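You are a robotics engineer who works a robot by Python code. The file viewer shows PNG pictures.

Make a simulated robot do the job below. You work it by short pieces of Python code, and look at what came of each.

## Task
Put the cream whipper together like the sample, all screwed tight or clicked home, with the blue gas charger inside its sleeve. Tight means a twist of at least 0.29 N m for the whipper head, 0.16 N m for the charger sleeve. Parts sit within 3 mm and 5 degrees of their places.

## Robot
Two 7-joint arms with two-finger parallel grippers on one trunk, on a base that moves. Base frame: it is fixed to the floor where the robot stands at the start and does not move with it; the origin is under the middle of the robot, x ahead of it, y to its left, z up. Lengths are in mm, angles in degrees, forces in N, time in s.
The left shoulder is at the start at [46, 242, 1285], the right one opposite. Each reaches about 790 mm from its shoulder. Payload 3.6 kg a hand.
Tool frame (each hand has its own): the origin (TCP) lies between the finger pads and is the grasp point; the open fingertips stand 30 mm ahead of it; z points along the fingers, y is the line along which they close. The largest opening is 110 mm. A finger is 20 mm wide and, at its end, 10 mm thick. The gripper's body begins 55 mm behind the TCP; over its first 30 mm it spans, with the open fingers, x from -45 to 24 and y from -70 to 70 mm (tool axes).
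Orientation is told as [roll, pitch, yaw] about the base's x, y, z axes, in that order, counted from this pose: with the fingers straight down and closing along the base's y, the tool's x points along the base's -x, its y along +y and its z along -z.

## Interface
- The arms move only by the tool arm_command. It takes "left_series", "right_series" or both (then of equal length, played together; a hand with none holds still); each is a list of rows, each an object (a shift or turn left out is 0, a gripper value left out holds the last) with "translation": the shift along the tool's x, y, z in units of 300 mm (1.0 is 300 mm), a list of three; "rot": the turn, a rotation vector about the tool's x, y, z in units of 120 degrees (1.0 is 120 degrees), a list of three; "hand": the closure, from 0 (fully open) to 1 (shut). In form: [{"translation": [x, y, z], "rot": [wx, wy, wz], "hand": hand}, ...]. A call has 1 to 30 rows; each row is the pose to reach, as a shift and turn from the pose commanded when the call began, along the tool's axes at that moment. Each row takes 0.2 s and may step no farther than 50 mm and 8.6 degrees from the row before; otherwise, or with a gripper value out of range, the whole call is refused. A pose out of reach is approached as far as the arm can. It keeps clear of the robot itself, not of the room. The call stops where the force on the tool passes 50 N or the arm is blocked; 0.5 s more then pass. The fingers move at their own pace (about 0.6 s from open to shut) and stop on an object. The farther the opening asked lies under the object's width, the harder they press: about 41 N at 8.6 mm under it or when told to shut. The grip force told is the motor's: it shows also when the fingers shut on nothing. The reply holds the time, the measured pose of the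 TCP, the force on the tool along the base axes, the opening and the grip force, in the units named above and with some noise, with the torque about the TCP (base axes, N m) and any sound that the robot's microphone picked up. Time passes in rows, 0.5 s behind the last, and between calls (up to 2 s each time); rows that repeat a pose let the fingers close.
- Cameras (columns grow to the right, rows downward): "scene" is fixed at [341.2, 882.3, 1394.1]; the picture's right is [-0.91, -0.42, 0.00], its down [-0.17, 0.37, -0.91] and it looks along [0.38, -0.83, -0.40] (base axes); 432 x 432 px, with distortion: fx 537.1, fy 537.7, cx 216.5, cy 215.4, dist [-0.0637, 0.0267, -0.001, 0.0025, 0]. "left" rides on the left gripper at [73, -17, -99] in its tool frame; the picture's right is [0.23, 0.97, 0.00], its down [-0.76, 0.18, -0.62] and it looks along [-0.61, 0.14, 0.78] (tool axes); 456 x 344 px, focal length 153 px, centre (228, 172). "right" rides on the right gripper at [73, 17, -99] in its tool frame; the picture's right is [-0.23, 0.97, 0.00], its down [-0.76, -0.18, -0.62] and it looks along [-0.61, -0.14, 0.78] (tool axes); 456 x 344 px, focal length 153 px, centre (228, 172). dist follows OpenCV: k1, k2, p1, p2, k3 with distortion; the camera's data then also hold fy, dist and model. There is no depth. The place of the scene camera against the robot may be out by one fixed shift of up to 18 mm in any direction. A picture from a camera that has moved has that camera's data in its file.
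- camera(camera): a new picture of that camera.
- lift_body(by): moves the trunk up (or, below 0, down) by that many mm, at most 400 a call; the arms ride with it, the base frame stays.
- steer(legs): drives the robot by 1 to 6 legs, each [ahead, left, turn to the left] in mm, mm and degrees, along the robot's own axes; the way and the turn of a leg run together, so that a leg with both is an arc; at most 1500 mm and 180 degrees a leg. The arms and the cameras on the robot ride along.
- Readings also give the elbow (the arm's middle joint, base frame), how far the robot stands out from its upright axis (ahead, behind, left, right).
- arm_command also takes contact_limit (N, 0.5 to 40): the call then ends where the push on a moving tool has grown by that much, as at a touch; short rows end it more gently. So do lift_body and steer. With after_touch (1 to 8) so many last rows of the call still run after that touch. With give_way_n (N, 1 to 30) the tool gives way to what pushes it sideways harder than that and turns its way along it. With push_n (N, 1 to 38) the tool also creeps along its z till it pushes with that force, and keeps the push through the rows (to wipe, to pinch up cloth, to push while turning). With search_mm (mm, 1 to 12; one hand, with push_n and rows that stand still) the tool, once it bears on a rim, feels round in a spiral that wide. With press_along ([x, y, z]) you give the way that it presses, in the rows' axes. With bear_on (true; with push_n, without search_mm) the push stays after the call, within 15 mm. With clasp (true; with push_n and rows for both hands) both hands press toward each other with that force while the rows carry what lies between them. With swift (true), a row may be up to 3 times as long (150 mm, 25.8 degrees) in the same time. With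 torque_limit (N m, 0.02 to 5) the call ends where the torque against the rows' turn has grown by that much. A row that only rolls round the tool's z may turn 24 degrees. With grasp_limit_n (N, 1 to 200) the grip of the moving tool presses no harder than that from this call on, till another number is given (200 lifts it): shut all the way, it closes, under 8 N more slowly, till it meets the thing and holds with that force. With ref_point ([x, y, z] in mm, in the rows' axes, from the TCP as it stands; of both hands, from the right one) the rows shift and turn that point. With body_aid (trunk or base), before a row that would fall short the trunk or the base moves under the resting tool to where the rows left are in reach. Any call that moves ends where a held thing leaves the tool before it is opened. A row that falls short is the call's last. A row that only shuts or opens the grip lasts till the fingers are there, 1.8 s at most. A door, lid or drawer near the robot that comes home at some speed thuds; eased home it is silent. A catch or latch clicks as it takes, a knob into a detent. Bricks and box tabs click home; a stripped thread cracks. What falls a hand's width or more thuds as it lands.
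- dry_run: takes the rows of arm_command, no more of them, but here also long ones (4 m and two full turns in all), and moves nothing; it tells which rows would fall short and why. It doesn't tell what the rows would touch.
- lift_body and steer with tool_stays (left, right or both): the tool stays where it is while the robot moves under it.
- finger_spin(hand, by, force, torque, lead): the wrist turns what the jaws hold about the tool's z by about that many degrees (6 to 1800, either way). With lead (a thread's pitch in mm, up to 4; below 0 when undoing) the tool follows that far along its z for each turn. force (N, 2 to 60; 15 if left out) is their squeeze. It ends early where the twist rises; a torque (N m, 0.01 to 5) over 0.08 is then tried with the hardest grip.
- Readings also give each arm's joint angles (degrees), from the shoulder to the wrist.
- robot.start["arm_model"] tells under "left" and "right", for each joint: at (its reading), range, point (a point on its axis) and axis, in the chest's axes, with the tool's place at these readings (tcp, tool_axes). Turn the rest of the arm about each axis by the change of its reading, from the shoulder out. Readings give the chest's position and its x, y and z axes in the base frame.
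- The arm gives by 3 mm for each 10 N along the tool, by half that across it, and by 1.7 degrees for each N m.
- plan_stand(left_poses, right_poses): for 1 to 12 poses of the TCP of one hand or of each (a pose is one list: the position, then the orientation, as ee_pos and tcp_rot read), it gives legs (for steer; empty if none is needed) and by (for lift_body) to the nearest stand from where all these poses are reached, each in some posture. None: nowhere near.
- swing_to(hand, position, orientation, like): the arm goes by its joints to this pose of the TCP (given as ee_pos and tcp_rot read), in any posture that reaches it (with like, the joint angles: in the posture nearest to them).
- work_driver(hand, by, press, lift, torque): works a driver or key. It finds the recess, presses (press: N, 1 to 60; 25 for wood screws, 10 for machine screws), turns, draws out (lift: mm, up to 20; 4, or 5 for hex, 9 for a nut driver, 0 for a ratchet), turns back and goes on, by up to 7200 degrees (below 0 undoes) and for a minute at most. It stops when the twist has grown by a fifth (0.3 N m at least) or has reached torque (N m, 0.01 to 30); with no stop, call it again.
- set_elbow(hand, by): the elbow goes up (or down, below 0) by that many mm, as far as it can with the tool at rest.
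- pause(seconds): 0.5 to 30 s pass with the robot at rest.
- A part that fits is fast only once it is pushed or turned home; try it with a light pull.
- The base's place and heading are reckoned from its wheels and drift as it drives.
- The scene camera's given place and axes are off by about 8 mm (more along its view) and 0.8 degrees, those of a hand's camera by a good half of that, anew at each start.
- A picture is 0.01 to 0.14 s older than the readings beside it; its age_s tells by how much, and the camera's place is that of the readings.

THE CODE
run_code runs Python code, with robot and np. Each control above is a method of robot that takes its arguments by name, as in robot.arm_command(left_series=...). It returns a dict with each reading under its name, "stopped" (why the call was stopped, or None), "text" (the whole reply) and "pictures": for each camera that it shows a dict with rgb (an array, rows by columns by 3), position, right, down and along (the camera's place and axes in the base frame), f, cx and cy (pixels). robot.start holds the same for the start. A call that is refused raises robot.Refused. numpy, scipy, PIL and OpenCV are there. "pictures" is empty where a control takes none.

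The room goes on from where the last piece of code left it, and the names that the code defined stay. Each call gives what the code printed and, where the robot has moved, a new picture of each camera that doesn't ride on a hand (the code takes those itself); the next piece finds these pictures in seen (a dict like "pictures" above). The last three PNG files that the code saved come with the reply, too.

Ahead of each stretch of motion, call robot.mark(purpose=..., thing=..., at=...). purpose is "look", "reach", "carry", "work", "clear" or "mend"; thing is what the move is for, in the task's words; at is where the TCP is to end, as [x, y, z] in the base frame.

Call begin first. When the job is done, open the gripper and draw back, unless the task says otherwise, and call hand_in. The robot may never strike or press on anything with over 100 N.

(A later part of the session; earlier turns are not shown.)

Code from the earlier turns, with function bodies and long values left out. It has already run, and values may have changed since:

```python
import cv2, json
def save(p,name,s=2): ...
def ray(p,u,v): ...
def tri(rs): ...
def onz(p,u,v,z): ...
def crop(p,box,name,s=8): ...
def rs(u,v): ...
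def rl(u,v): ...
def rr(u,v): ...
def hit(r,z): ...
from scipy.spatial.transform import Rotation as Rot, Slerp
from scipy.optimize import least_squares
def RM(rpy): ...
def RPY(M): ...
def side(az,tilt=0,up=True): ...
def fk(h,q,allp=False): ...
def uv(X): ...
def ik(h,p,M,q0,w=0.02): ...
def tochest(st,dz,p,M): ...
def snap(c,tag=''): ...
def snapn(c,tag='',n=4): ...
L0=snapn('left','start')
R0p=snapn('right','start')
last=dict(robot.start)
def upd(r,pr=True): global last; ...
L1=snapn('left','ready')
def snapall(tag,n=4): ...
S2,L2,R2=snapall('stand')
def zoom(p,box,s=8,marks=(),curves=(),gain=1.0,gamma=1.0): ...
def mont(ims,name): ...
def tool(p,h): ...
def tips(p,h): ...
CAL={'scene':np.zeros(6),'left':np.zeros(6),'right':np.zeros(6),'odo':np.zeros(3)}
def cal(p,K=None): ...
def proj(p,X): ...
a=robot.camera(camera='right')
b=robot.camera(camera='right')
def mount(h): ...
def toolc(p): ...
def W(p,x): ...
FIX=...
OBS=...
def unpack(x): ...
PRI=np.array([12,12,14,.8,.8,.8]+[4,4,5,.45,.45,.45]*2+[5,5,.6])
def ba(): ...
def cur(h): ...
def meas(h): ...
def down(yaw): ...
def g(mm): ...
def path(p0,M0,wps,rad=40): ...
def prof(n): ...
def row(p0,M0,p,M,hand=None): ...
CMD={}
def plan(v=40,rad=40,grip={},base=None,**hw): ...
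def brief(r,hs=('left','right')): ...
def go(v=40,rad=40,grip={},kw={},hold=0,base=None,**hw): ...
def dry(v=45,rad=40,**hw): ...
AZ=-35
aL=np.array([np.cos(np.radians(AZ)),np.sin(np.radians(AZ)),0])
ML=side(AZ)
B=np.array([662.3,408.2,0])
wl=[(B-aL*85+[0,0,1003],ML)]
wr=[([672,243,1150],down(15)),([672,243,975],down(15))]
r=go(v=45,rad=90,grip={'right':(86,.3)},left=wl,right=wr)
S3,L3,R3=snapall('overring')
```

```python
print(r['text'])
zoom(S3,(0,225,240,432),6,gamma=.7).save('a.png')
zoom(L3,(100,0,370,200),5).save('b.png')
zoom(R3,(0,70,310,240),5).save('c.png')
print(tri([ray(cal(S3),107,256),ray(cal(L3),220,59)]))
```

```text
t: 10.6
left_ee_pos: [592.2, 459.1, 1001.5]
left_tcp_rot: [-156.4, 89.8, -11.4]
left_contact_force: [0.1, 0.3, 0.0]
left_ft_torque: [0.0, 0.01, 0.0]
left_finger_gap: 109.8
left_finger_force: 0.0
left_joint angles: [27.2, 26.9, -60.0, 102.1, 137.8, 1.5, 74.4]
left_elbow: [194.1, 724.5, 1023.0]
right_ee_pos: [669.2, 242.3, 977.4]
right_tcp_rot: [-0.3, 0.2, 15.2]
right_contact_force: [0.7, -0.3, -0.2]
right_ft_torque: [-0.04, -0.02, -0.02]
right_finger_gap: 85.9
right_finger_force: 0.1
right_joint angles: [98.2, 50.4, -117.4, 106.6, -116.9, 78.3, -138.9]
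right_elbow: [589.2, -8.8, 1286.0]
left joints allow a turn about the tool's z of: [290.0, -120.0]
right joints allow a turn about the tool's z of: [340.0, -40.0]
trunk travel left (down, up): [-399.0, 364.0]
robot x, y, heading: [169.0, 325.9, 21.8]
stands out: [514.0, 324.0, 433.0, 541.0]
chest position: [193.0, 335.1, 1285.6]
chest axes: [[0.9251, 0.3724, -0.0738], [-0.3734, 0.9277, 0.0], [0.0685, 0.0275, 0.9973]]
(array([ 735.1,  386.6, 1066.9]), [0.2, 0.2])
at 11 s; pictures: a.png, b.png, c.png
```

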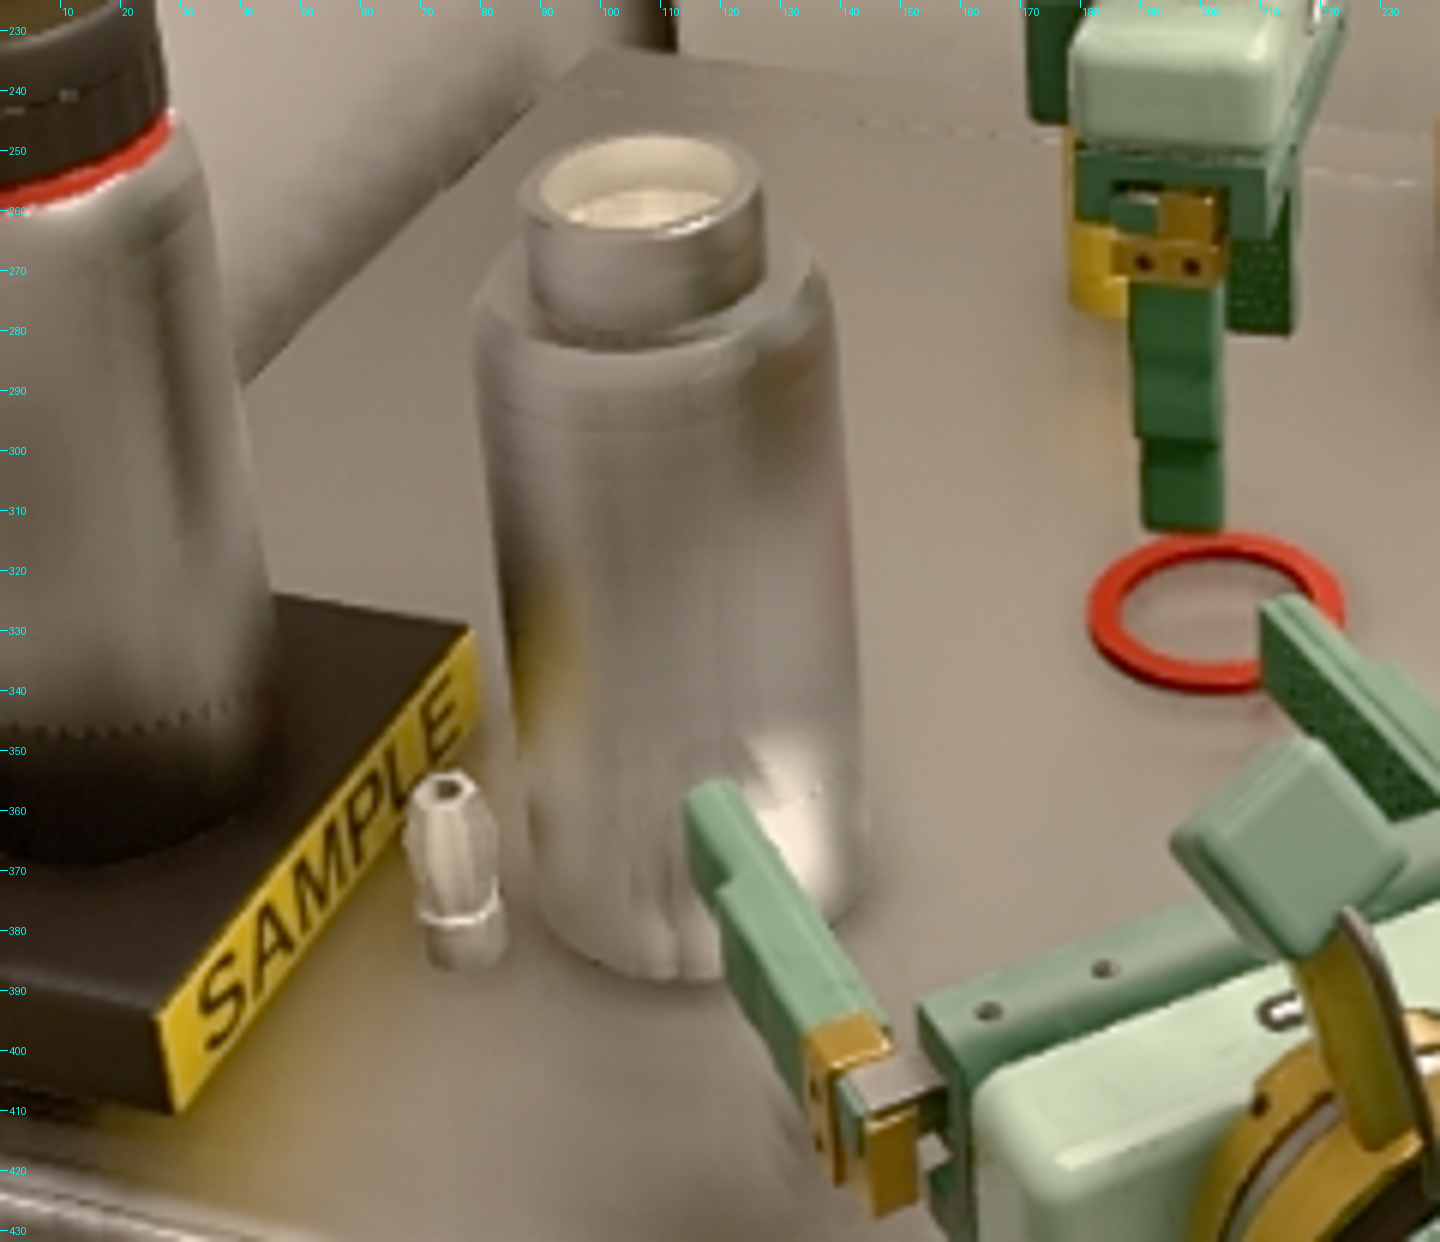

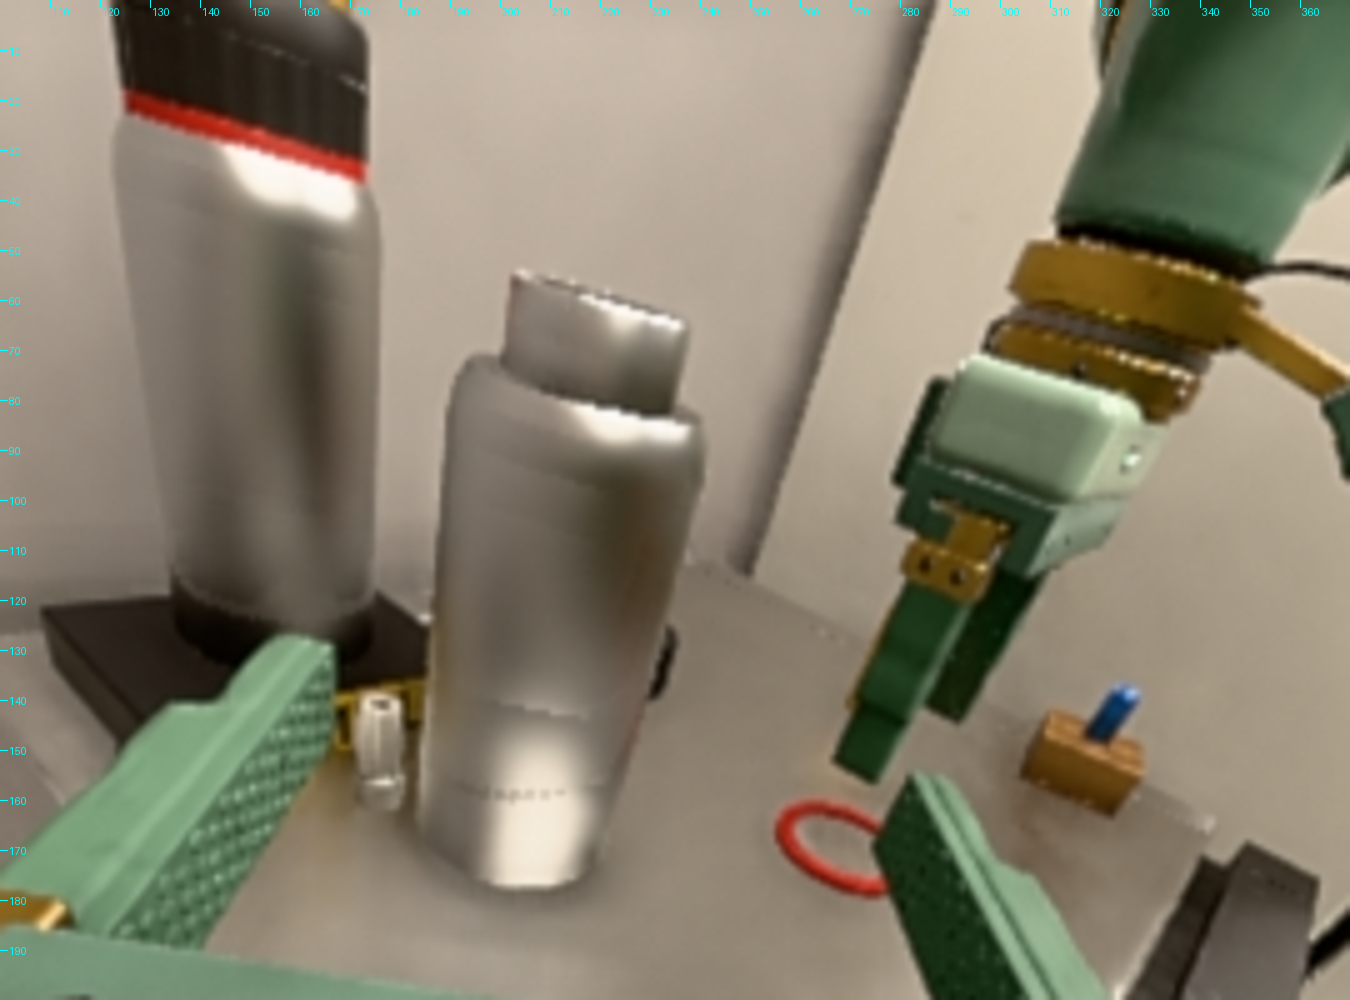

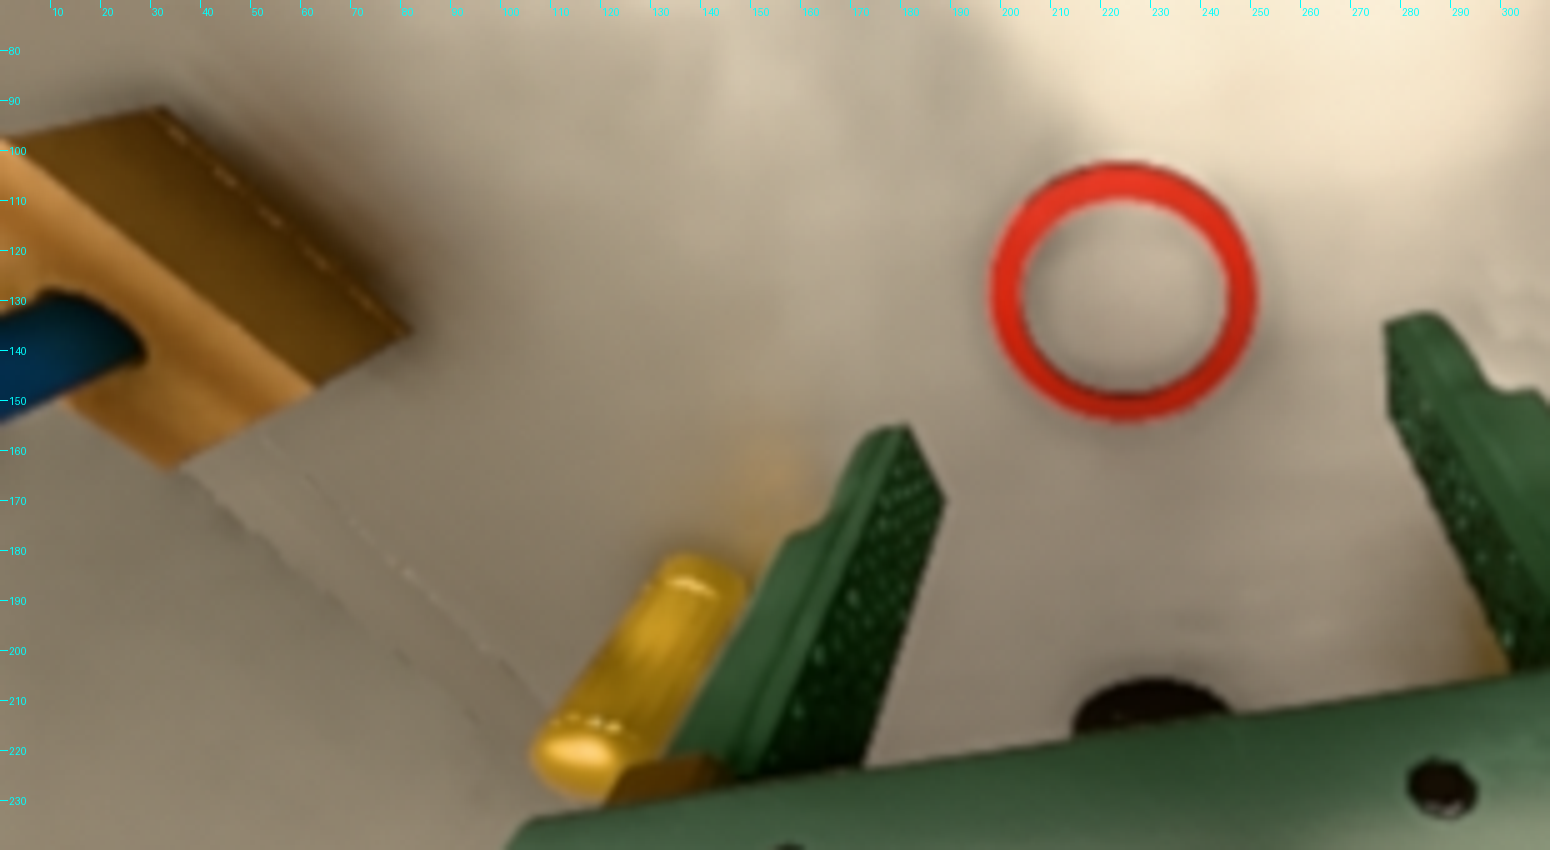

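```python
from scipy.ndimage import map_coordinates, gaussian_filter1d
def fixpose(p):
    if p['cam']=='scene': return p
    t,M=tool(p,p['cam']);m,Am=mount(p['cam']);A=M@Am
    p.setdefault('orig',{k:p[k] for k in('position','right','down','along')})
    p.update(position=t+M@m,right=A[:,0],down=A[:,1],along=A[:,2]);return p
for p in (L0,R0p,L1,L2,R2,L3,R3): fixpose(p)
def snapall(tag,n=4):
    out=[]
    for c in('scene','left','right'):
        p=snapn(c,tag,n);p['st']=dict(last);out.append(fixpose(p))
    return out
cur=meas; CMD.clear()
PAR={};PRIOR={}
def par(n,v,sd=1e3):
    PAR[n]=np.atleast_1d(np.array(v,float));PRIOR[n]=(PAR[n].copy(),np.broadcast_to(np.array(sd,float),PAR[n].shape).copy())
for k,sl in (('scene',slice(0,6)),('left',slice(6,12)),('right',slice(12,18)),('odo',slice(18,21))):
    par(k,np.zeros(len(PRI[sl])),PRI[sl]*(2 if k=='odo' else 1));PAR[k]=CAL[k].copy()
def dpose(p,h,K):
    n='d_'+p['tag']+h
    if n not in PAR: par(n,np.zeros(6),[.4,.4,.4,.12,.12,.12])
    d=K[n] if n in K else PAR[n]
    key='_t'+h
    if key not in p: p[key]=tool(p,h)
    t,M=p[key];return t+d[:3],cv2.Rodrigues(np.radians(d[3:]))[0]@M
MO={h:mount(h) for h in('left','right')}
def cal(p,K=None):
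    K=PAR if K is None else K;k=K[p['cam']]
    if p['cam']=='scene':
        A=np.stack([p['right'],p['down'],p['along']],1);pos=p['position']
    else:
        t,M=dpose(p,p['cam'],K);m,Am=MO[p['cam']];A=M@Am;pos=t+M@m
    pos=pos+A@k[:3];A=A@cv2.Rodrigues(np.radians(k[3:]))[0]
    if p.get('pre'):
        Z=cv2.Rodrigues(np.radians([0,0,K['odo'][2]]))[0];pos=Z@pos+[K['odo'][0],K['odo'][1],0];A=Z@A
    q={k:p[k] for k in('f','fy','cx','cy','dist') if k in p};q.update(position=pos,right=A[:,0],down=A[:,1],along=A[:,2]);return q
def TW(p,h,x,K=None):
    t,M=dpose(p,h,PAR if K is None else K);return np.array(x,float)@M.T+t
RES={}   # name -> residual function
def addpt(name,p,fn,uv,sd=.6): RES[name]=lambda K:(proj(cal(p,K),fn(K))[0]-np.array(uv))/sd
def tipobs(p,h,x,uv,sd=.6): addpt(('tip',p['tag'],p['cam'],h,tuple(x)),p,lambda K:TW(p,h,x,K),uv,sd)
def ptobs(n,p,u,v,sd=.6): addpt(('pt',n,p['tag'],p['cam']),p,lambda K:K[n],(u,v),sd)
class Spy(dict):
    def __getitem__(s,k): s.used.add(k);return PAR[k]
    def __contains__(s,k): return True
def solve(free=None,it=4,show=()):
    deps={}
    for n,f in RES.items():
        s=Spy();s.used=set();f(s);deps[n]=[k for k in s.used if free is None or k in free]
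    names=[k for k in PAR if free is None or k in free];off={};N=0
    for k in names: off[k]=N;N+=len(PAR[k])
    for _ in range(it):
        H=np.zeros((N,N));b=np.zeros(N)
        for k in names:
            i=off[k]+np.arange(len(PAR[k]));H[i,i]+=1/PRIOR[k][1]**2;b[i]+=(PAR[k]-PRIOR[k][0])/PRIOR[k][1]**2
        for n,f in RES.items():
            if not deps[n]: continue
            r0=f(PAR);J=[];idx=[]
            for k in deps[n]:
                for j in range(len(PAR[k])):
                    PAR[k][j]+=1e-3;J.append((f(PAR)-r0)/1e-3);PAR[k][j]-=1e-3;idx.append(off[k]+j)
            J=np.array(J).T;w=1/(1+(r0/getattr(f,'c',2.5))**2)
            H[np.ix_(idx,idx)]+=J.T@(J*w[:,None]);b[idx]+=J.T@(w*r0)
        Ci=np.linalg.inv(H);dx=-Ci@b
        for k in names: PAR[k]+=dx[off[k]:off[k]+len(PAR[k])]
    sd=np.sqrt(np.diag(Ci))
    for k in show:
        if k in off: print(k,PAR[k].round(2),'+-',sd[off[k]:off[k]+len(PAR[k])].round(2))
# curves: geo(K)->(centre xyz, r[, axis])
def _fr(c,cam,ax):
    d=cam-c;d=d-ax*(d@ax);D=np.linalg.norm(d);e1=d/D;return e1,np.cross(ax,e1),D
UP=np.array([0,0,1.])
def circ(geo,a0,a1,n=16):
    a=np.radians(np.linspace(a0,a1,n))   # 0 = side facing the camera, + = counter-clockwise from above
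    def f(K,cam):
        q=geo(K);c=np.array(q[0],float);e1,e2,D=_fr(c,cam,q[2] if len(q)>2 else UP)
        return c+q[1]*(np.outer(np.cos(a),e1)+np.outer(np.sin(a),e2))
    return f
def sil(geo,h0,h1,sg,n=10):
    hh=np.linspace(h0,h1,n)
    def f(K,cam):
        q=geo(K);c=np.array(q[0],float);ax=q[2] if len(q)>2 else UP;e1,e2,D=_fr(c,cam,ax);ca=q[1]/D
        return c+q[1]*(ca*e1+sg*np.sqrt(1-ca*ca)*e2)+np.outer(hh,ax)
    return f
CUR={}
def edge(name,p,fn,w=2.0,ch=None,sd=.35,thr=3):
    CUR[(name,p['tag'],p['cam'])]=(p,fn,w,ch,sd,thr);findedge((name,p['tag'],p['cam']))
def findedge(key,w=None):
    p,fn,w0,ch,sd,thr=CUR[key];w=w or w0;c=cal(p);q=proj(c,fn(PAR,c['position']));T=np.gradient(q,axis=0);T/=np.linalg.norm(T,axis=1)[:,None];Nn=np.stack([-T[:,1],T[:,0]],1)
    img=p['rgb'].astype(float)
    if ch is not None: img=(img@np.array(ch,float))[...,None]
    s=np.arange(-w-1.5,w+1.51,.1);E=[];ok=[]
    for qi,ni,ti in zip(q,Nn,T):
        pr=0
        for o in(-.5,0,.5):
            xy=qi+o*ti+np.outer(s,ni)-.5;pr=pr+np.stack([map_coordinates(img[...,k],[xy[:,1],xy[:,0]],order=1,mode='nearest') for k in range(img.shape[2])],1)/3
        gm=np.linalg.norm(gaussian_filter1d(pr,5,axis=0,order=1,mode='nearest'),axis=1)*10;m=np.abs(s)<=w+.01;j=np.argmax(gm*m)
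        good=gm[j]>thr and gm[j]>=gm[j-1] and gm[j]>=gm[j+1] and 1<qi[0]<img.shape[1]-1 and 1<qi[1]<img.shape[0]-1
        dj=.5*(gm[j-1]-gm[j+1])/(gm[j-1]-2*gm[j]+gm[j+1]-1e-9) if good else 0
        E.append(qi+ni*(s[j]+.1*dj));ok.append(good)
    E=np.array(E);ok=np.array(ok);sc=sd*np.sqrt(max(1,ok.sum()/4))
    def f(K):
        c=cal(p,K);return (np.sum((proj(c,fn(K,c['position']))-E)*Nn,1)/sc)[ok]
    f.c=.7/sc;f.E=E[ok];f.sc=sc
    if ok.any(): RES[key]=f
    else: RES.pop(key,None)
def refit(w=1.2,sel=lambda k:True):
    for k in CUR:
        if sel(k): findedge(k,min(w,CUR[k][2]))
def over(p,box,s=8,**kw):
    c=cal(p);return zoom(p,box,s,curves=[proj(c,v[1](PAR,c['position'])) for k,v in CUR.items() if v[0] is p],**kw)
def rep(sel=lambda k:True):
    for k in CUR:
        if k in RES and sel(k): e=RES[k](PAR)*RES[k].sc;print(k,len(e),round(e.mean(),2),round(e.std(),2))
for p,h,x,u,sd in [(R2,'right',(10,55,30),(290.7,130.5),.6),(R2,'right',(-10,55,30),(290.3,150),.6),(R2,'right',(10,-55,30),(170,156.7),.6),(R2,'right',(-10,-55,30),(178.6,172.3),.6),
 (L2,'left',(10,55,30),(282.2,153.9),.6),(L2,'left',(-10,55,30),(274,169.2),.6),(L2,'left',(10,-55,30),(166.6,129.3),.6),(L2,'left',(-10,-55,30),(166.7,148),.6),
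 (S2,'left',(10,55,30),(286.2,390.6),.8),(S2,'left',(-10,55,30),(285,406.2),.8),(S2,'right',(0,60,30),(193,156.2),1.2),(S2,'right',(10,-55,30),(216.6,118.8),1),(R2,'left',(0,55,30),(228.3,44.3),1),
 (R3,'right',(10,43,30),(276.4,134.5),.6),(R3,'right',(-10,43,30),(277.3,153),.6),(R3,'right',(10,-43,30),(181.8,154.4),.6),(R3,'right',(-10,-43,30),(189.4,170),.6),
 (S3,'right',(0,48,30),(197.2,313.5),.7),(S3,'right',(10,-43,30),(215.5,281.2),.7),(S3,'left',(10,55,30),(209.7,325.5),.8),(S3,'left',(-10,55,30),(210,339),.8),
 (L3,'right',(10,-43,30),(292,144.8),.8),(L3,'right',(0,48,30),(270.8,154.5),.8)]: tipobs(p,h,x,u,sd)
OBS['bA']+=[(R3,63.4,147.4),(L3,308.6,142)];OBS['bD']+=[(R3,34,164.4)];OBS['bA0']+=[(R3,82.8,136),(L3,303.8,154.7)];OBS['bB0']+=[(R3,32.6,90.8),(L3,322.8,163.2)]
OBS['bB']=[o for o in OBS['bB'] if o[0] is not L2];OBS['door1']+=[(L3,364,176)];OBS['door2']+=[(L3,349.5,168.2)];OBS['plLB']+=[(L3,108,121.4)];OBS['noztop']+=[(L3,176,140.7)];OBS['chtop']+=[(L3,324.7,139.8)]
OBS['neck']=[o for o in OBS['neck'] if o[0] is not R0p];OBS.pop('ring')
for n,ob in OBS.items():
    par(n,tri([ray(cal(p),u,v) for p,u,v in ob])[0])
    for p,u,v in ob: ptobs(n,p,u,v)
solve(show=['scene','left','right','odo','bA0','bB0','plL0','neck','noztop','chtop'])
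par('zt',884);par('ring',[672.6,242.9]);par('ringd',[32.5,25.5,4],[3,3,1.5])
for n in('bA0','bB0','plL0','cornerL'): RES[('on',n)]=(lambda n:lambda K:(K[n][2:]-K['zt'])/.7)(n)
rg_=lambda i,top:lambda K:(np.r_[K['ring'],K['zt'][0]+top*K['ringd'][2]],K['ringd'][i])
for p,u,v in[(S2,202.6,325.4),(R3,224.6,129.3),(L2,256.5,144)]: addpt(('r',p['cam']),p,lambda K:rg_(0,1)(K)[0],(u,v),1.5)
solve(show=['zt','ring'])
RED=(1,-1,0)
for p in(S2,R3):
    edge('ring_of',p,circ(rg_(0,1),100,260),ch=None);edge('ring_on',p,circ(rg_(0,0),-70,70),ch=None);edge('ring_in',p,circ(rg_(1,1),-70,70),ch=None);edge('ring_if',p,circ(rg_(1,0),110,250),ch=(0,1,1))
for i in range(2): solve();refit()
solve(show=['scene','left','right','zt','ring','ringd']);rep()
mont([over(S2,(175,300,235,350),10),over(R3,(190,95,260,165),10)],'a.png')
print([(k,f(PAR).round(1)) for k,f in RES.items() if k not in CUR and np.abs(f(PAR)).max()>1.6])
```

```text
scene [-1.94  3.71  8.33  0.54 -0.58 -0.01] +- [1.21 1.28 1.76 0.11 0.11 0.15]
left [ 2.31 -1.11 -1.1   0.12  0.2  -0.26] +- [0.49 0.58 0.67 0.16 0.11 0.13]
right [-0.89 -5.06  5.66 -0.18 -0.16  0.28] +- [0.53 0.49 0.53 0.17 0.17 0.14]
odo [-0.9   4.47 -0.01] +- [1.91 3.79 0.27]
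bA0 [690.47  46.41 879.4 ] +- [1.51 2.72 2.03]
bB0 [636.47  21.87 880.25] +- [1.19 3.38 2.49]
plL0 [799.25 500.02 877.65] +- [3.22 2.38 3.61]
neck [ 663.53  406.57 1066.9 ] +- [1.28 1.31 1.02]
noztop [774.42 429.07 925.3 ] +- [2.61 1.8  2.1 ]
chtop [675.83   6.61 939.6 ] +- [1.65 3.12 1.75]
zt [879.21] +- [1.68]
ring [674.38 236.96] +- [1.85 1.82]
scene [-1.87  3.06  8.87  0.47 -0.59 -0.02] +- [1.17 1.2  1.69 0.1  0.1  0.14]
left [ 2.33 -1.26 -1.04  0.07  0.19 -0.24] +- [0.49 0.54 0.66 0.14 0.11 0.13]
right [-1.39 -4.85  5.56 -0.11  0.01  0.31] +- [0.41 0.47 0.51 0.16 0.13 0.13]
zt [878.93] +- [0.74]
ring [675.76 237.09] +- [0.58 0.51]
ringd [33.86 26.93  5.15] +- [0.21 0.2  0.51]
('ring_of', 'stand', 'scene') 16 -0.03 0.1
('ring_on', 'stand', 'scene') 15 -0.14 0.38
('ring_in', 'stand', 'scene') 16 0.16 0.11
('ring_if', 'stand', 'scene') 16 0.03 0.21
('ring_of', 'overring', 'right') 16 0.2 0.1
('ring_on', 'overring', 'right') 16 -0.04 0.15
('ring_in', 'overring', 'right') 16 0.05 0.09
('ring_if', 'overring', 'right') 16 -0.24 0.13
[(('tip', 'overring', 'scene', 'right', (0, 48, 30)), array([ 0.9, -2.5])), (('pt', 'bA', 'overring', 'left'), array([0.5, 8. ])), (('pt', 'door1', 'start', 'right'), array([-1.8, -0.2]))]
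at 11 s; pictures: a.png
```

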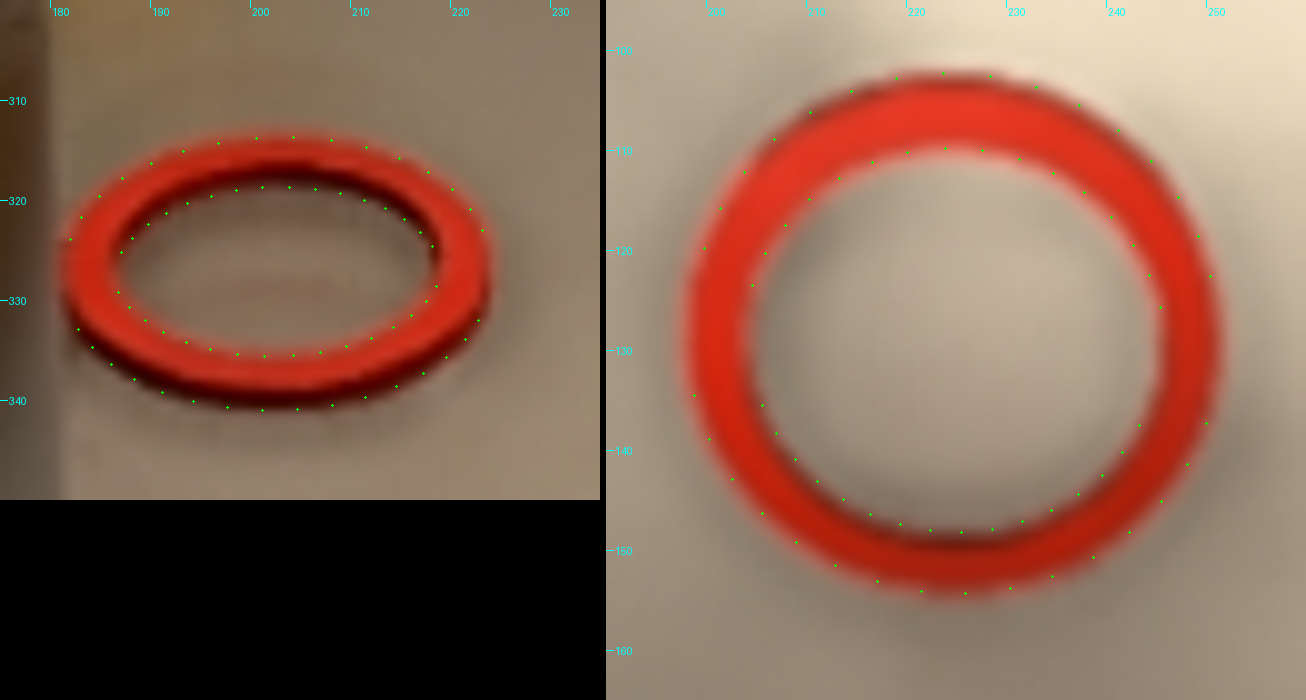

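```python
RES.pop(('pt','bA','overring','left'))
for k in [k for k in RES if k[0]=='r' or k[:2]==('pt','neck')]: RES.pop(k)
par('b0',PAR['neck'][:2]);par('b1',tri([ray(cal(S3),106.8,255.6),ray(cal(L3),220,59)])[0][:2]);par('zn',1067);par('rn',25.3);par('rb',37.5);par('rni',21)
def bottle(p,n,parts):
    nk=lambda K:(np.r_[K[n],K['zn']],K['rn'][0]);bd=lambda K:(np.r_[K[n],K['zn']],K['rb'][0]);ni=lambda K:(np.r_[K[n],K['zn']],K['rni'][0])
    for k,v in parts.items():
        if k=='nl': edge(n+k,p,sil(nk,*v,-1,6),w=1.5,thr=2)
        if k=='nr': edge(n+k,p,sil(nk,*v,1,6),w=1.5,thr=2)
        if k=='bl': edge(n+k,p,sil(bd,*v,-1),w=1.5,thr=2)
        if k=='br': edge(n+k,p,sil(bd,*v,1),w=1.5,thr=2)
        if k=='in': edge(n+k,p,circ(ni,*v,20),w=1.3)
        if k=='far': edge(n+k,p,circ(nk,*v),w=1.3,thr=2)
bottle(S2,'b0',dict(nl=(-18,-2),nr=(-12,-2),bl=(-130,-45),br=(-140,-45),**{'in':(-170,170)}))
bottle(L2,'b0',dict(nl=(-22,-4),nr=(-22,-4),bl=(-100,-45),br=(-130,-45)))
bottle(R2,'b0',dict(bl=(-150,-50),br=(-170,-70),**{'in':(-170,170)}))
bottle(S3,'b1',dict(nl=(-18,-2),nr=(-18,-2),bl=(-130,-45),br=(-130,-45),**{'in':(-170,170)}))
bottle(L3,'b1',dict(nl=(-22,-4),nr=(-22,-4),bl=(-100,-45),br=(-90,-45)))
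for i in range(2): solve();refit()
solve(show=['scene','left','right','zt','ring','b0','b1','zn','rn','rb','rni']);rep(lambda k:k[0][0]=='b')
mont([over(S3,(65,235,155,395),7),over(L3,(170,40,255,190),7)],'a.png')
mont([over(S2,(105,255,190,425),6),over(L2,(190,55,255,170),6),over(R2,(165,95,220,160),8)],'b.png')
for n,(u,v) in dict(shoulderL=(200,71.5),shoulderR=(234.5,82),topL=(202.7,54.3),topR=(237.8,64.5)).items():
    o,d=ray(cal(L3),u,v);t=((PAR['b1']-o[:2])@d[:2])/(d[:2]@d[:2]);print(n,(o+t*d).round(1))
```

```text
scene [-2.02  3.21 10.26  0.47 -0.6  -0.14] +- [1.09 1.16 1.57 0.09 0.1  0.1 ]
left [ 2.47 -1.18 -1.12  0.06  0.17 -0.29] +- [0.47 0.53 0.63 0.14 0.11 0.12]
right [-1.43 -4.84  5.47 -0.11  0.03  0.31] +- [0.41 0.45 0.51 0.15 0.12 0.12]
zt [879.01] +- [0.72]
ring [675.64 237.19] +- [0.56 0.49]
b0 [664.18 406.53] +- [0.72 0.65]
b1 [737.65 383.96] +- [1.02 0.84]
zn [1066.74] +- [0.7]
rn [25.42] +- [0.13]
rb [39.48] +- [0.17]
rni [21.03] +- [0.23]
('b0nl', 'stand', 'scene') 6 -0.04 0.46
('b0nr', 'stand', 'scene') 6 0.21 0.69
('b0bl', 'stand', 'scene') 10 0.04 0.27
('b0br', 'stand', 'scene') 9 -0.12 0.27
('b0in', 'stand', 'scene') 15 -0.16 0.44
('b0nl', 'stand', 'left') 6 -0.1 0.14
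('b0nr', 'stand', 'left') 6 0.29 0.52
('b0bl', 'stand', 'left') 10 -0.09 0.18
('b0br', 'stand', 'left') 10 0.08 0.62
('b0bl', 'stand', 'right') 10 -0.22 0.07
('b0br', 'stand', 'right') 10 0.07 0.15
('b0in', 'stand', 'right') 10 -0.07 0.48
('b1nl', 'overring', 'scene') 6 -0.09 0.42
('b1nr', 'overring', 'scene') 5 -0.18 0.39
('b1bl', 'overring', 'scene') 10 0.28 0.29
('b1br', 'overring', 'scene') 10 -0.09 0.11
('b1in', 'overring', 'scene') 20 -0.03 0.28
('b1nl', 'overring', 'left') 6 0.02 0.18
('b1nr', 'overring', 'left') 6 -0.04 0.1
('b1bl', 'overring', 'left') 10 -0.02 0.17
('b1br', 'overring', 'left') 9 0.2 0.38
shoulderL [ 749.7  406.9 1045.5]
shoulderR [ 721.7  364.3 1044.2]
topL [ 749.3  405.9 1065.7]
topR [ 722.4  365.  1065.7]
at 11 s; pictures: a.png, b.png
```

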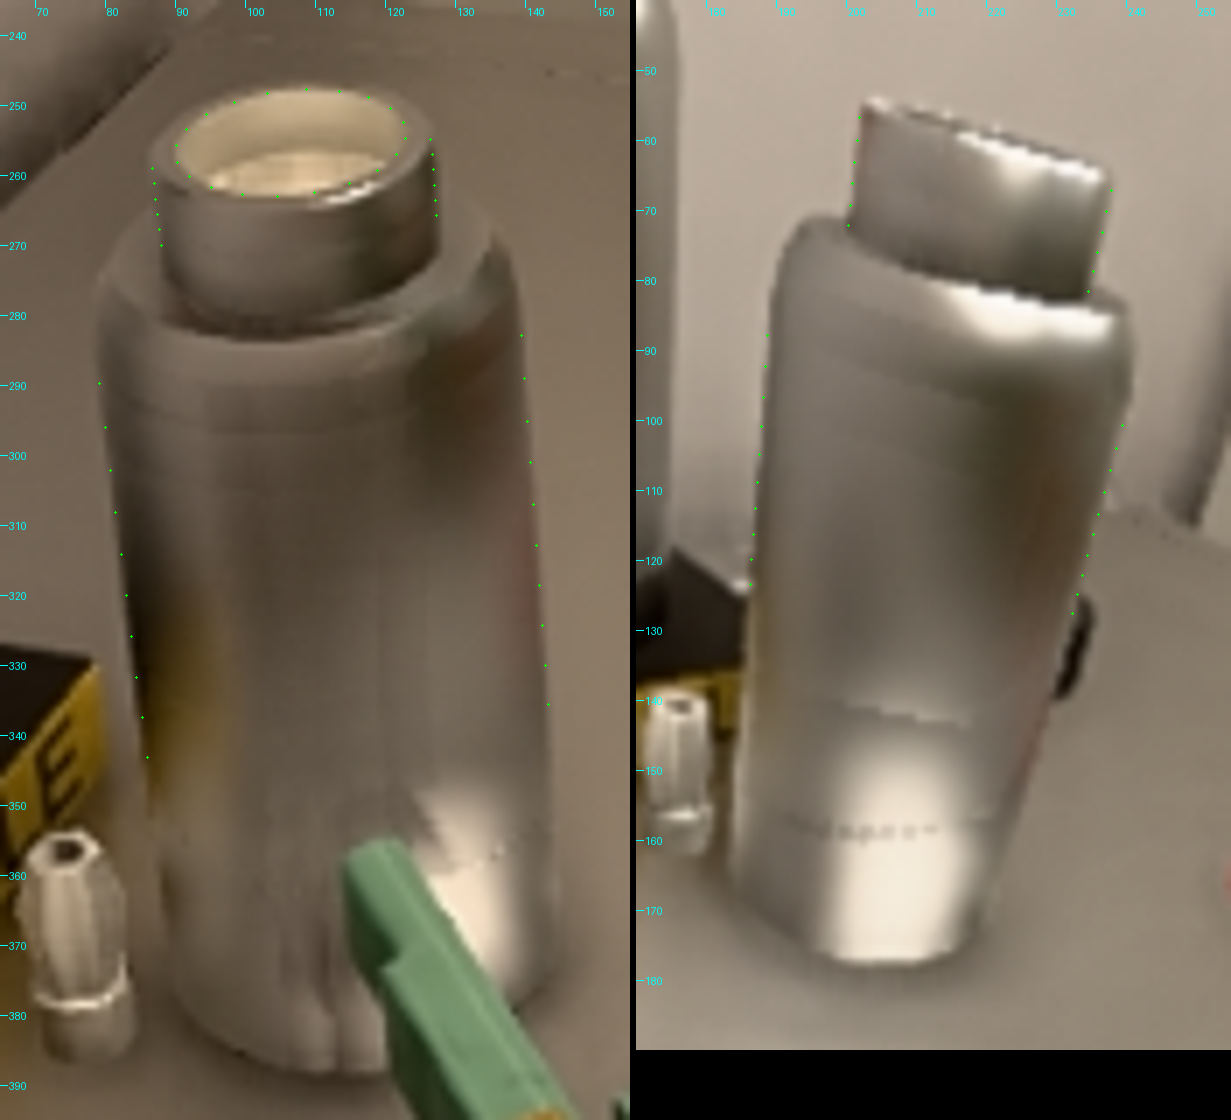

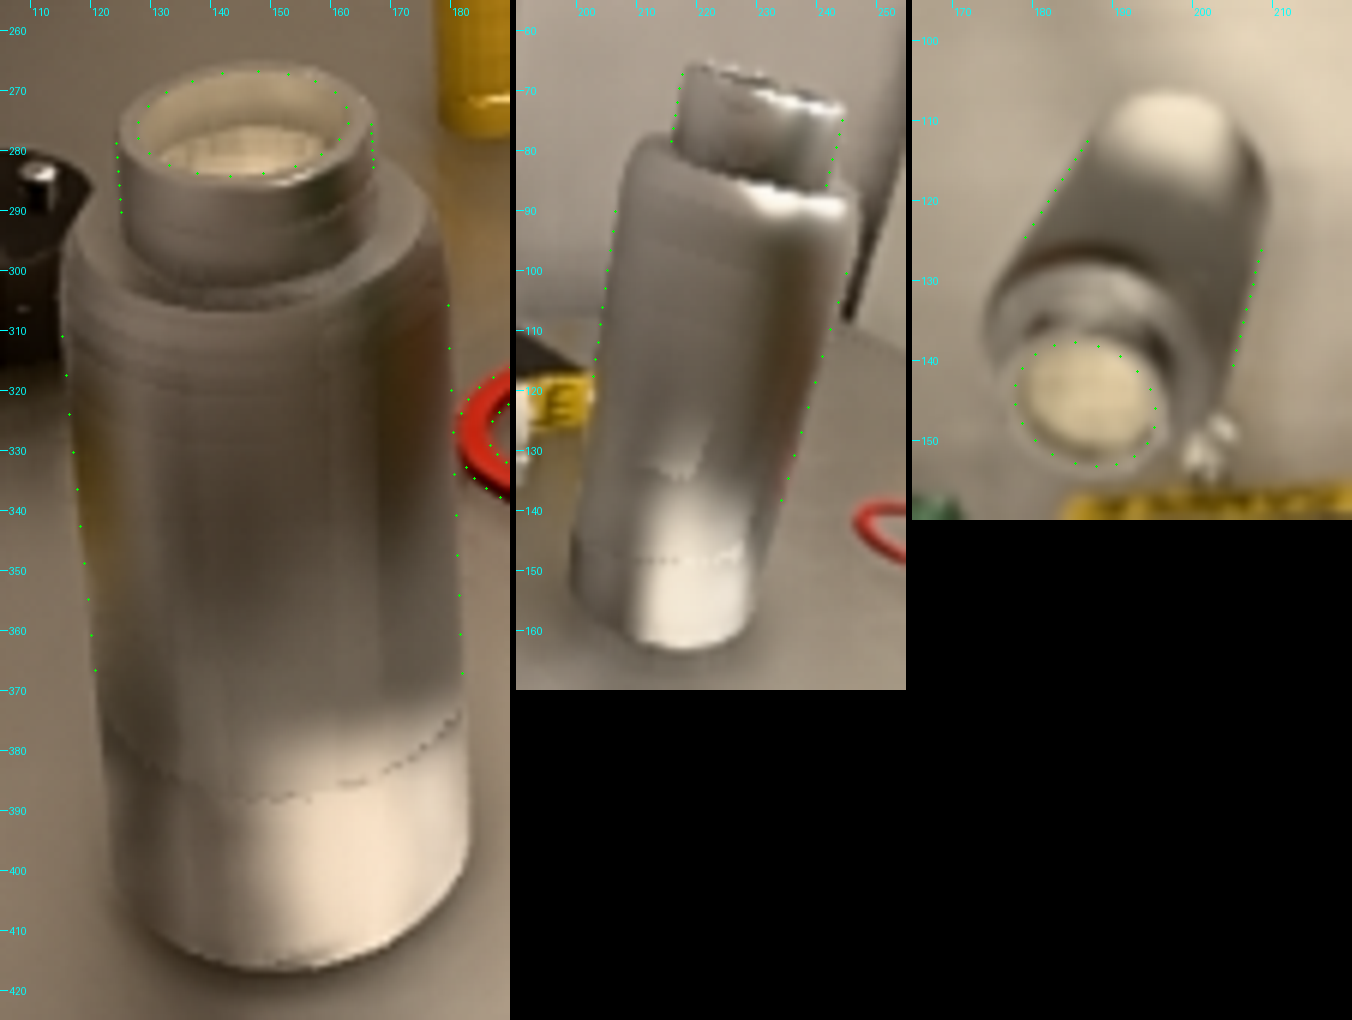

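```python
rx,ry=PAR['ring']
robot.mark(purpose='reach',thing='red gasket',at=[float(rx),float(ry),909.5])
r=go(v=25,right=[([rx,ry,918],down(15))])
r=go(v=2.5,kw=dict(contact_limit=3),right=[([rx,ry,909.5],down(15))])
S4,L4,R4=snapall('atring')
mont([zoom(S4,(160,270,250,370),7),zoom(R4,(165,110,305,210),6)],'a.png');zoom(L4,(230,120,310,200),8).save('b.png')
```

```text
t 12.0 stopped: None {"right joints allow a turn about the tool's z of": [340.0, -40.0]}
  right [677.5, 237.8, 916.8] [0.3, -0.1, 14.7] F [-1.1, 0.5, 0.3] T [0.03, -0.02, -0.01] gap 85.9 0.1 q [  90.   48. -118.  100. -119.   70. -138.]
t 13.6 stopped: stopped in row 5 (right hand): the force on the tool changed by as much as was asked; the commanded pose now lies on the row's line, as far along as the tool got {"right joints allow a turn about the tool's z of": [340.0, -40.0], 'stopped in row 5 (right hand)': "the force on the tool changed by as much as was asked; the commanded pose now lies on the row's line, as far along as the tool got"}
  right [678.1, 237.6, 909.7] [0.2, -0.1, 14.6] F [-1.0, -1.2, 2.4] T [-0.09, 0.03, -0.03] gap 85.9 0.4 q [  89.   48. -118.   99. -119.   70. -137.]
at 14 s; pictures: scene, a.png, b.png
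```

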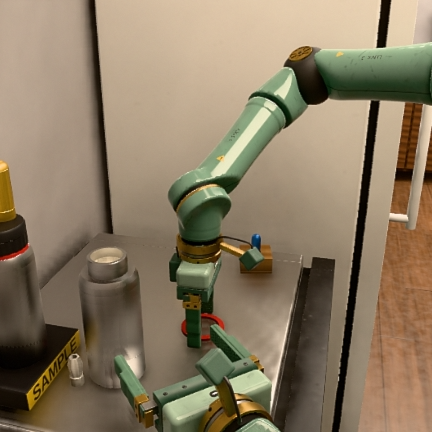

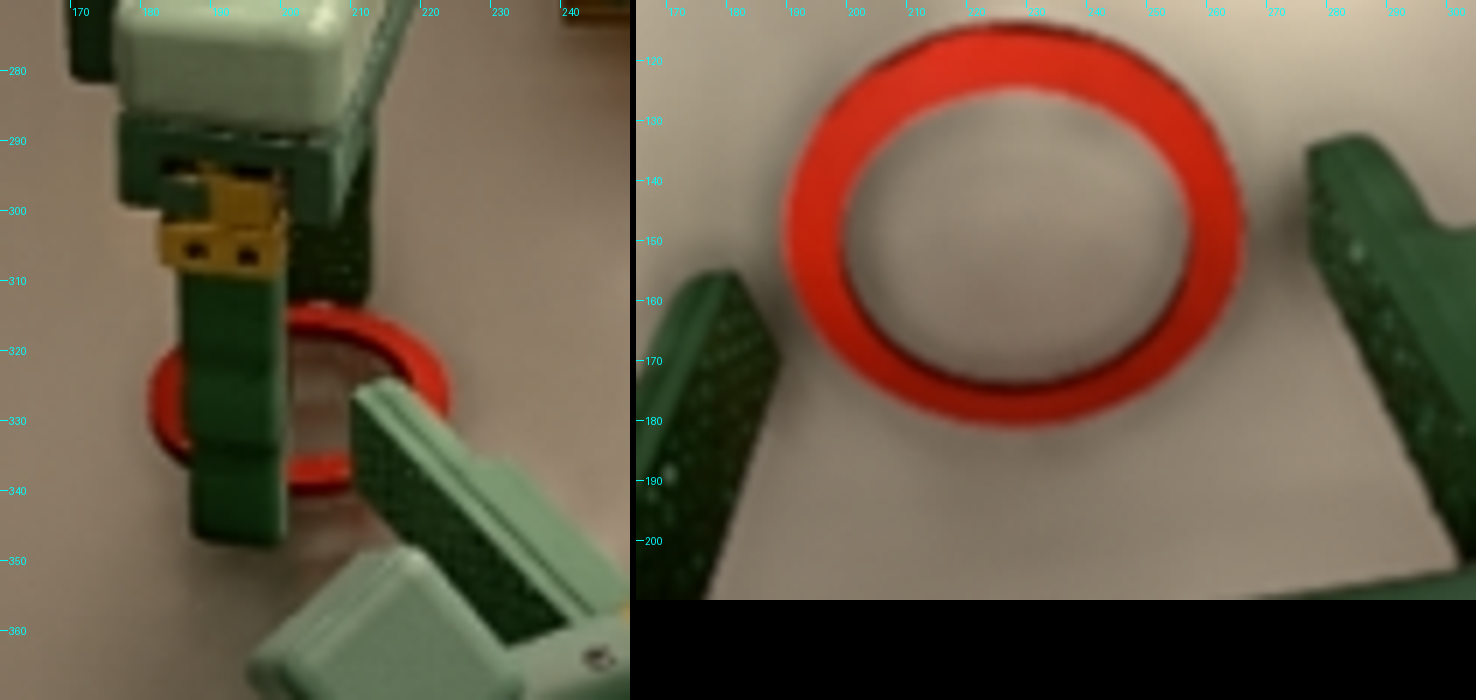

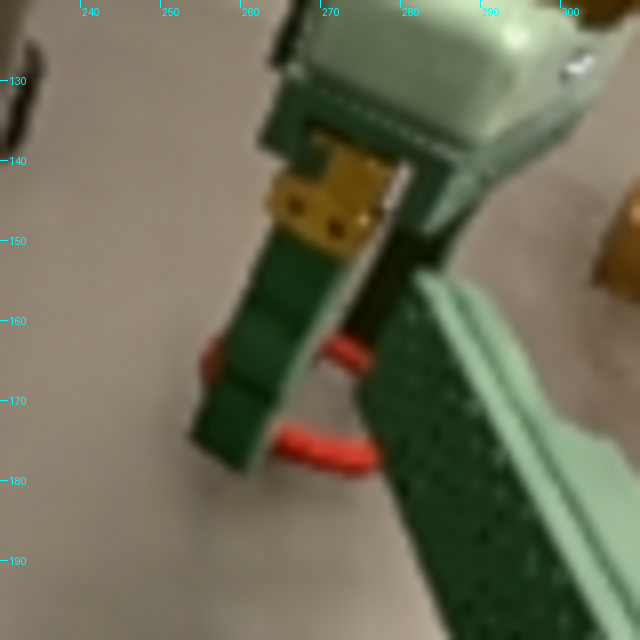

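```python
tipobs(S4,'right',(0,48,30),(194,347.8),.9)
RES['touch']=lambda K:(K['zt']-879.7)/.5
p=R4
edge('ring_of',p,circ(rg_(0,1),100,260));edge('ring_on',p,circ(rg_(0,0),-50,50));edge('ring_in',p,circ(rg_(1,1),-60,60));edge('ring_if',p,circ(rg_(1,0),110,250),ch=(0,1,1))
solve();refit(sel=lambda k:k[1]=='atring');solve(show=['right','zt','ring','ringd','d_atringright'])
def grip(h,mm=None,hand=None,lim=None,d=(0,0,0),n=1):
    p0,M0=meas(h);kw={} if lim is None else dict(grasp_limit_n=lim)
    rows=[row(p0,M0,p0+np.array(d,float),M0,g(mm) if hand is None else hand) for i in range(n)]
    r=upd(robot.arm_command(**{h+'_series':rows},**kw),False);brief(r,[h])
    if CMD.get(h): CMD[h]=(CMD[h][0]+np.array(d,float),CMD[h][1])
    return r
def brief(r,hs=('left','right')):
    keys=set(robot.start.keys())
    print('t',r.get('t'),'stopped:',r['stopped'],{k:v for k,v in r.items() if k not in keys and not k.startswith('stopped')})
    for h in hs: print(' ',h,r[h+'_ee_pos'],r[h+'_tcp_rot'],'F',r[h+'_contact_force'],'T',r[h+'_ft_torque'],'gap',r[h+'_finger_gap'],r[h+'_finger_force'],'q',np.round(r[h+'_joint angles']))
r=grip('right',hand=1,lim=14,d=(-2,-.4,1.2),n=4)
```

```text
right [-1.44 -4.82  5.24 -0.13  0.03  0.31] +- [0.39 0.42 0.49 0.14 0.12 0.12]
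zt [879.53] +- [0.39]
ring [675.66 236.88] +- [0.42 0.36]
ringd [33.93 26.68  4.33] +- [0.18 0.15 0.43]
d_atringright [-0.07  0.27  0.12  0.01 -0.02 -0.  ] +- [0.31 0.31 0.34 0.12 0.12 0.12]
t 15.1 stopped: None {'left_mean force': [0.15, -0.1, -0.26], 'right_mean force': [0.37, 0.0, -0.23], "right joints allow a turn about the tool's z of": [340.0, -40.0]}
  right [676.8, 237.2, 911.3] [0.2, -0.4, 14.9] F [0.1, -0.5, -0.4] T [-0.01, 0.02, -0.02] gap 68.5 11.1 q [  89.   48. -118.  100. -119.   70. -137.]
at 15 s; pictures: scene
```

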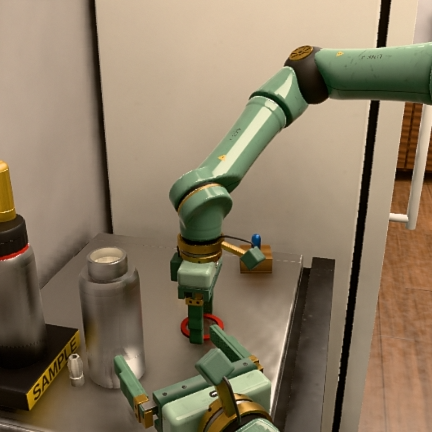

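```python
def go(v=40,rad=40,grip={},kw={},hold=0,base=None,**hw):
    out,ends=plan(v,rad,grip,base,**hw)
    for k in out: out[k]+= [dict(out[k][-1]) for i in range(hold)]
    r=upd(robot.arm_command(**out,**kw),False);brief(r,list(hw))
    for h in hw:
        CMD[h]=None
        if not r['stopped'] and not ({'push_n','give_way_n'}&set(kw)):
            m=meas(h);CMD[h]=((ends[h][0]+m[0])/2,Rot.from_matrix([ends[h][1],m[1]]).mean().as_matrix())
    return r
def dirv(a): return np.array([np.cos(np.radians(a)),np.sin(np.radians(a)),0])
def fl(x): return [round(float(v),1) for v in x]
AZ=-28;ML=side(AZ);B=np.r_[PAR['b1'],1010]
robot.mark(purpose='reach',thing='whipper bottle',at=fl(B-4*dirv(AZ)))
r=go(v=35,rad=50,left=[(B-75*dirv(AZ),ML),(B-4*dirv(AZ),ML)],right=[([676.5,237,1000],down(15)),([650,265,1150],down(15))])
S5,L5,R5=snapall('atbottle');save(L5,'left.png');save(R5,'right.png')
```

```text
t 17.5 stopped: None {"left joints allow a turn about the tool's z of": [300.0, -130.0], "right joints allow a turn about the tool's z of": [350.0, -20.0]}
  left [733.8, 383.7, 1009.6] [-18.7, 89.9, 133.2] F [-0.3, 0.2, 0.4] T [-0.01, 0.04, 0.04] gap 109.8 0.1 q [ 38.  -2. -56.  68. 133.   1.  73.]
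  right [650.4, 265.9, 1149.2] [0.2, 0.2, 15.0] F [-0.5, -0.2, 0.5] T [0.0, 0.01, 0.01] gap 68.0 12.1 q [ 119.   51. -110.  112. -107.  100. -146.]
at 18 s; pictures: scene, left.png, right.png
```

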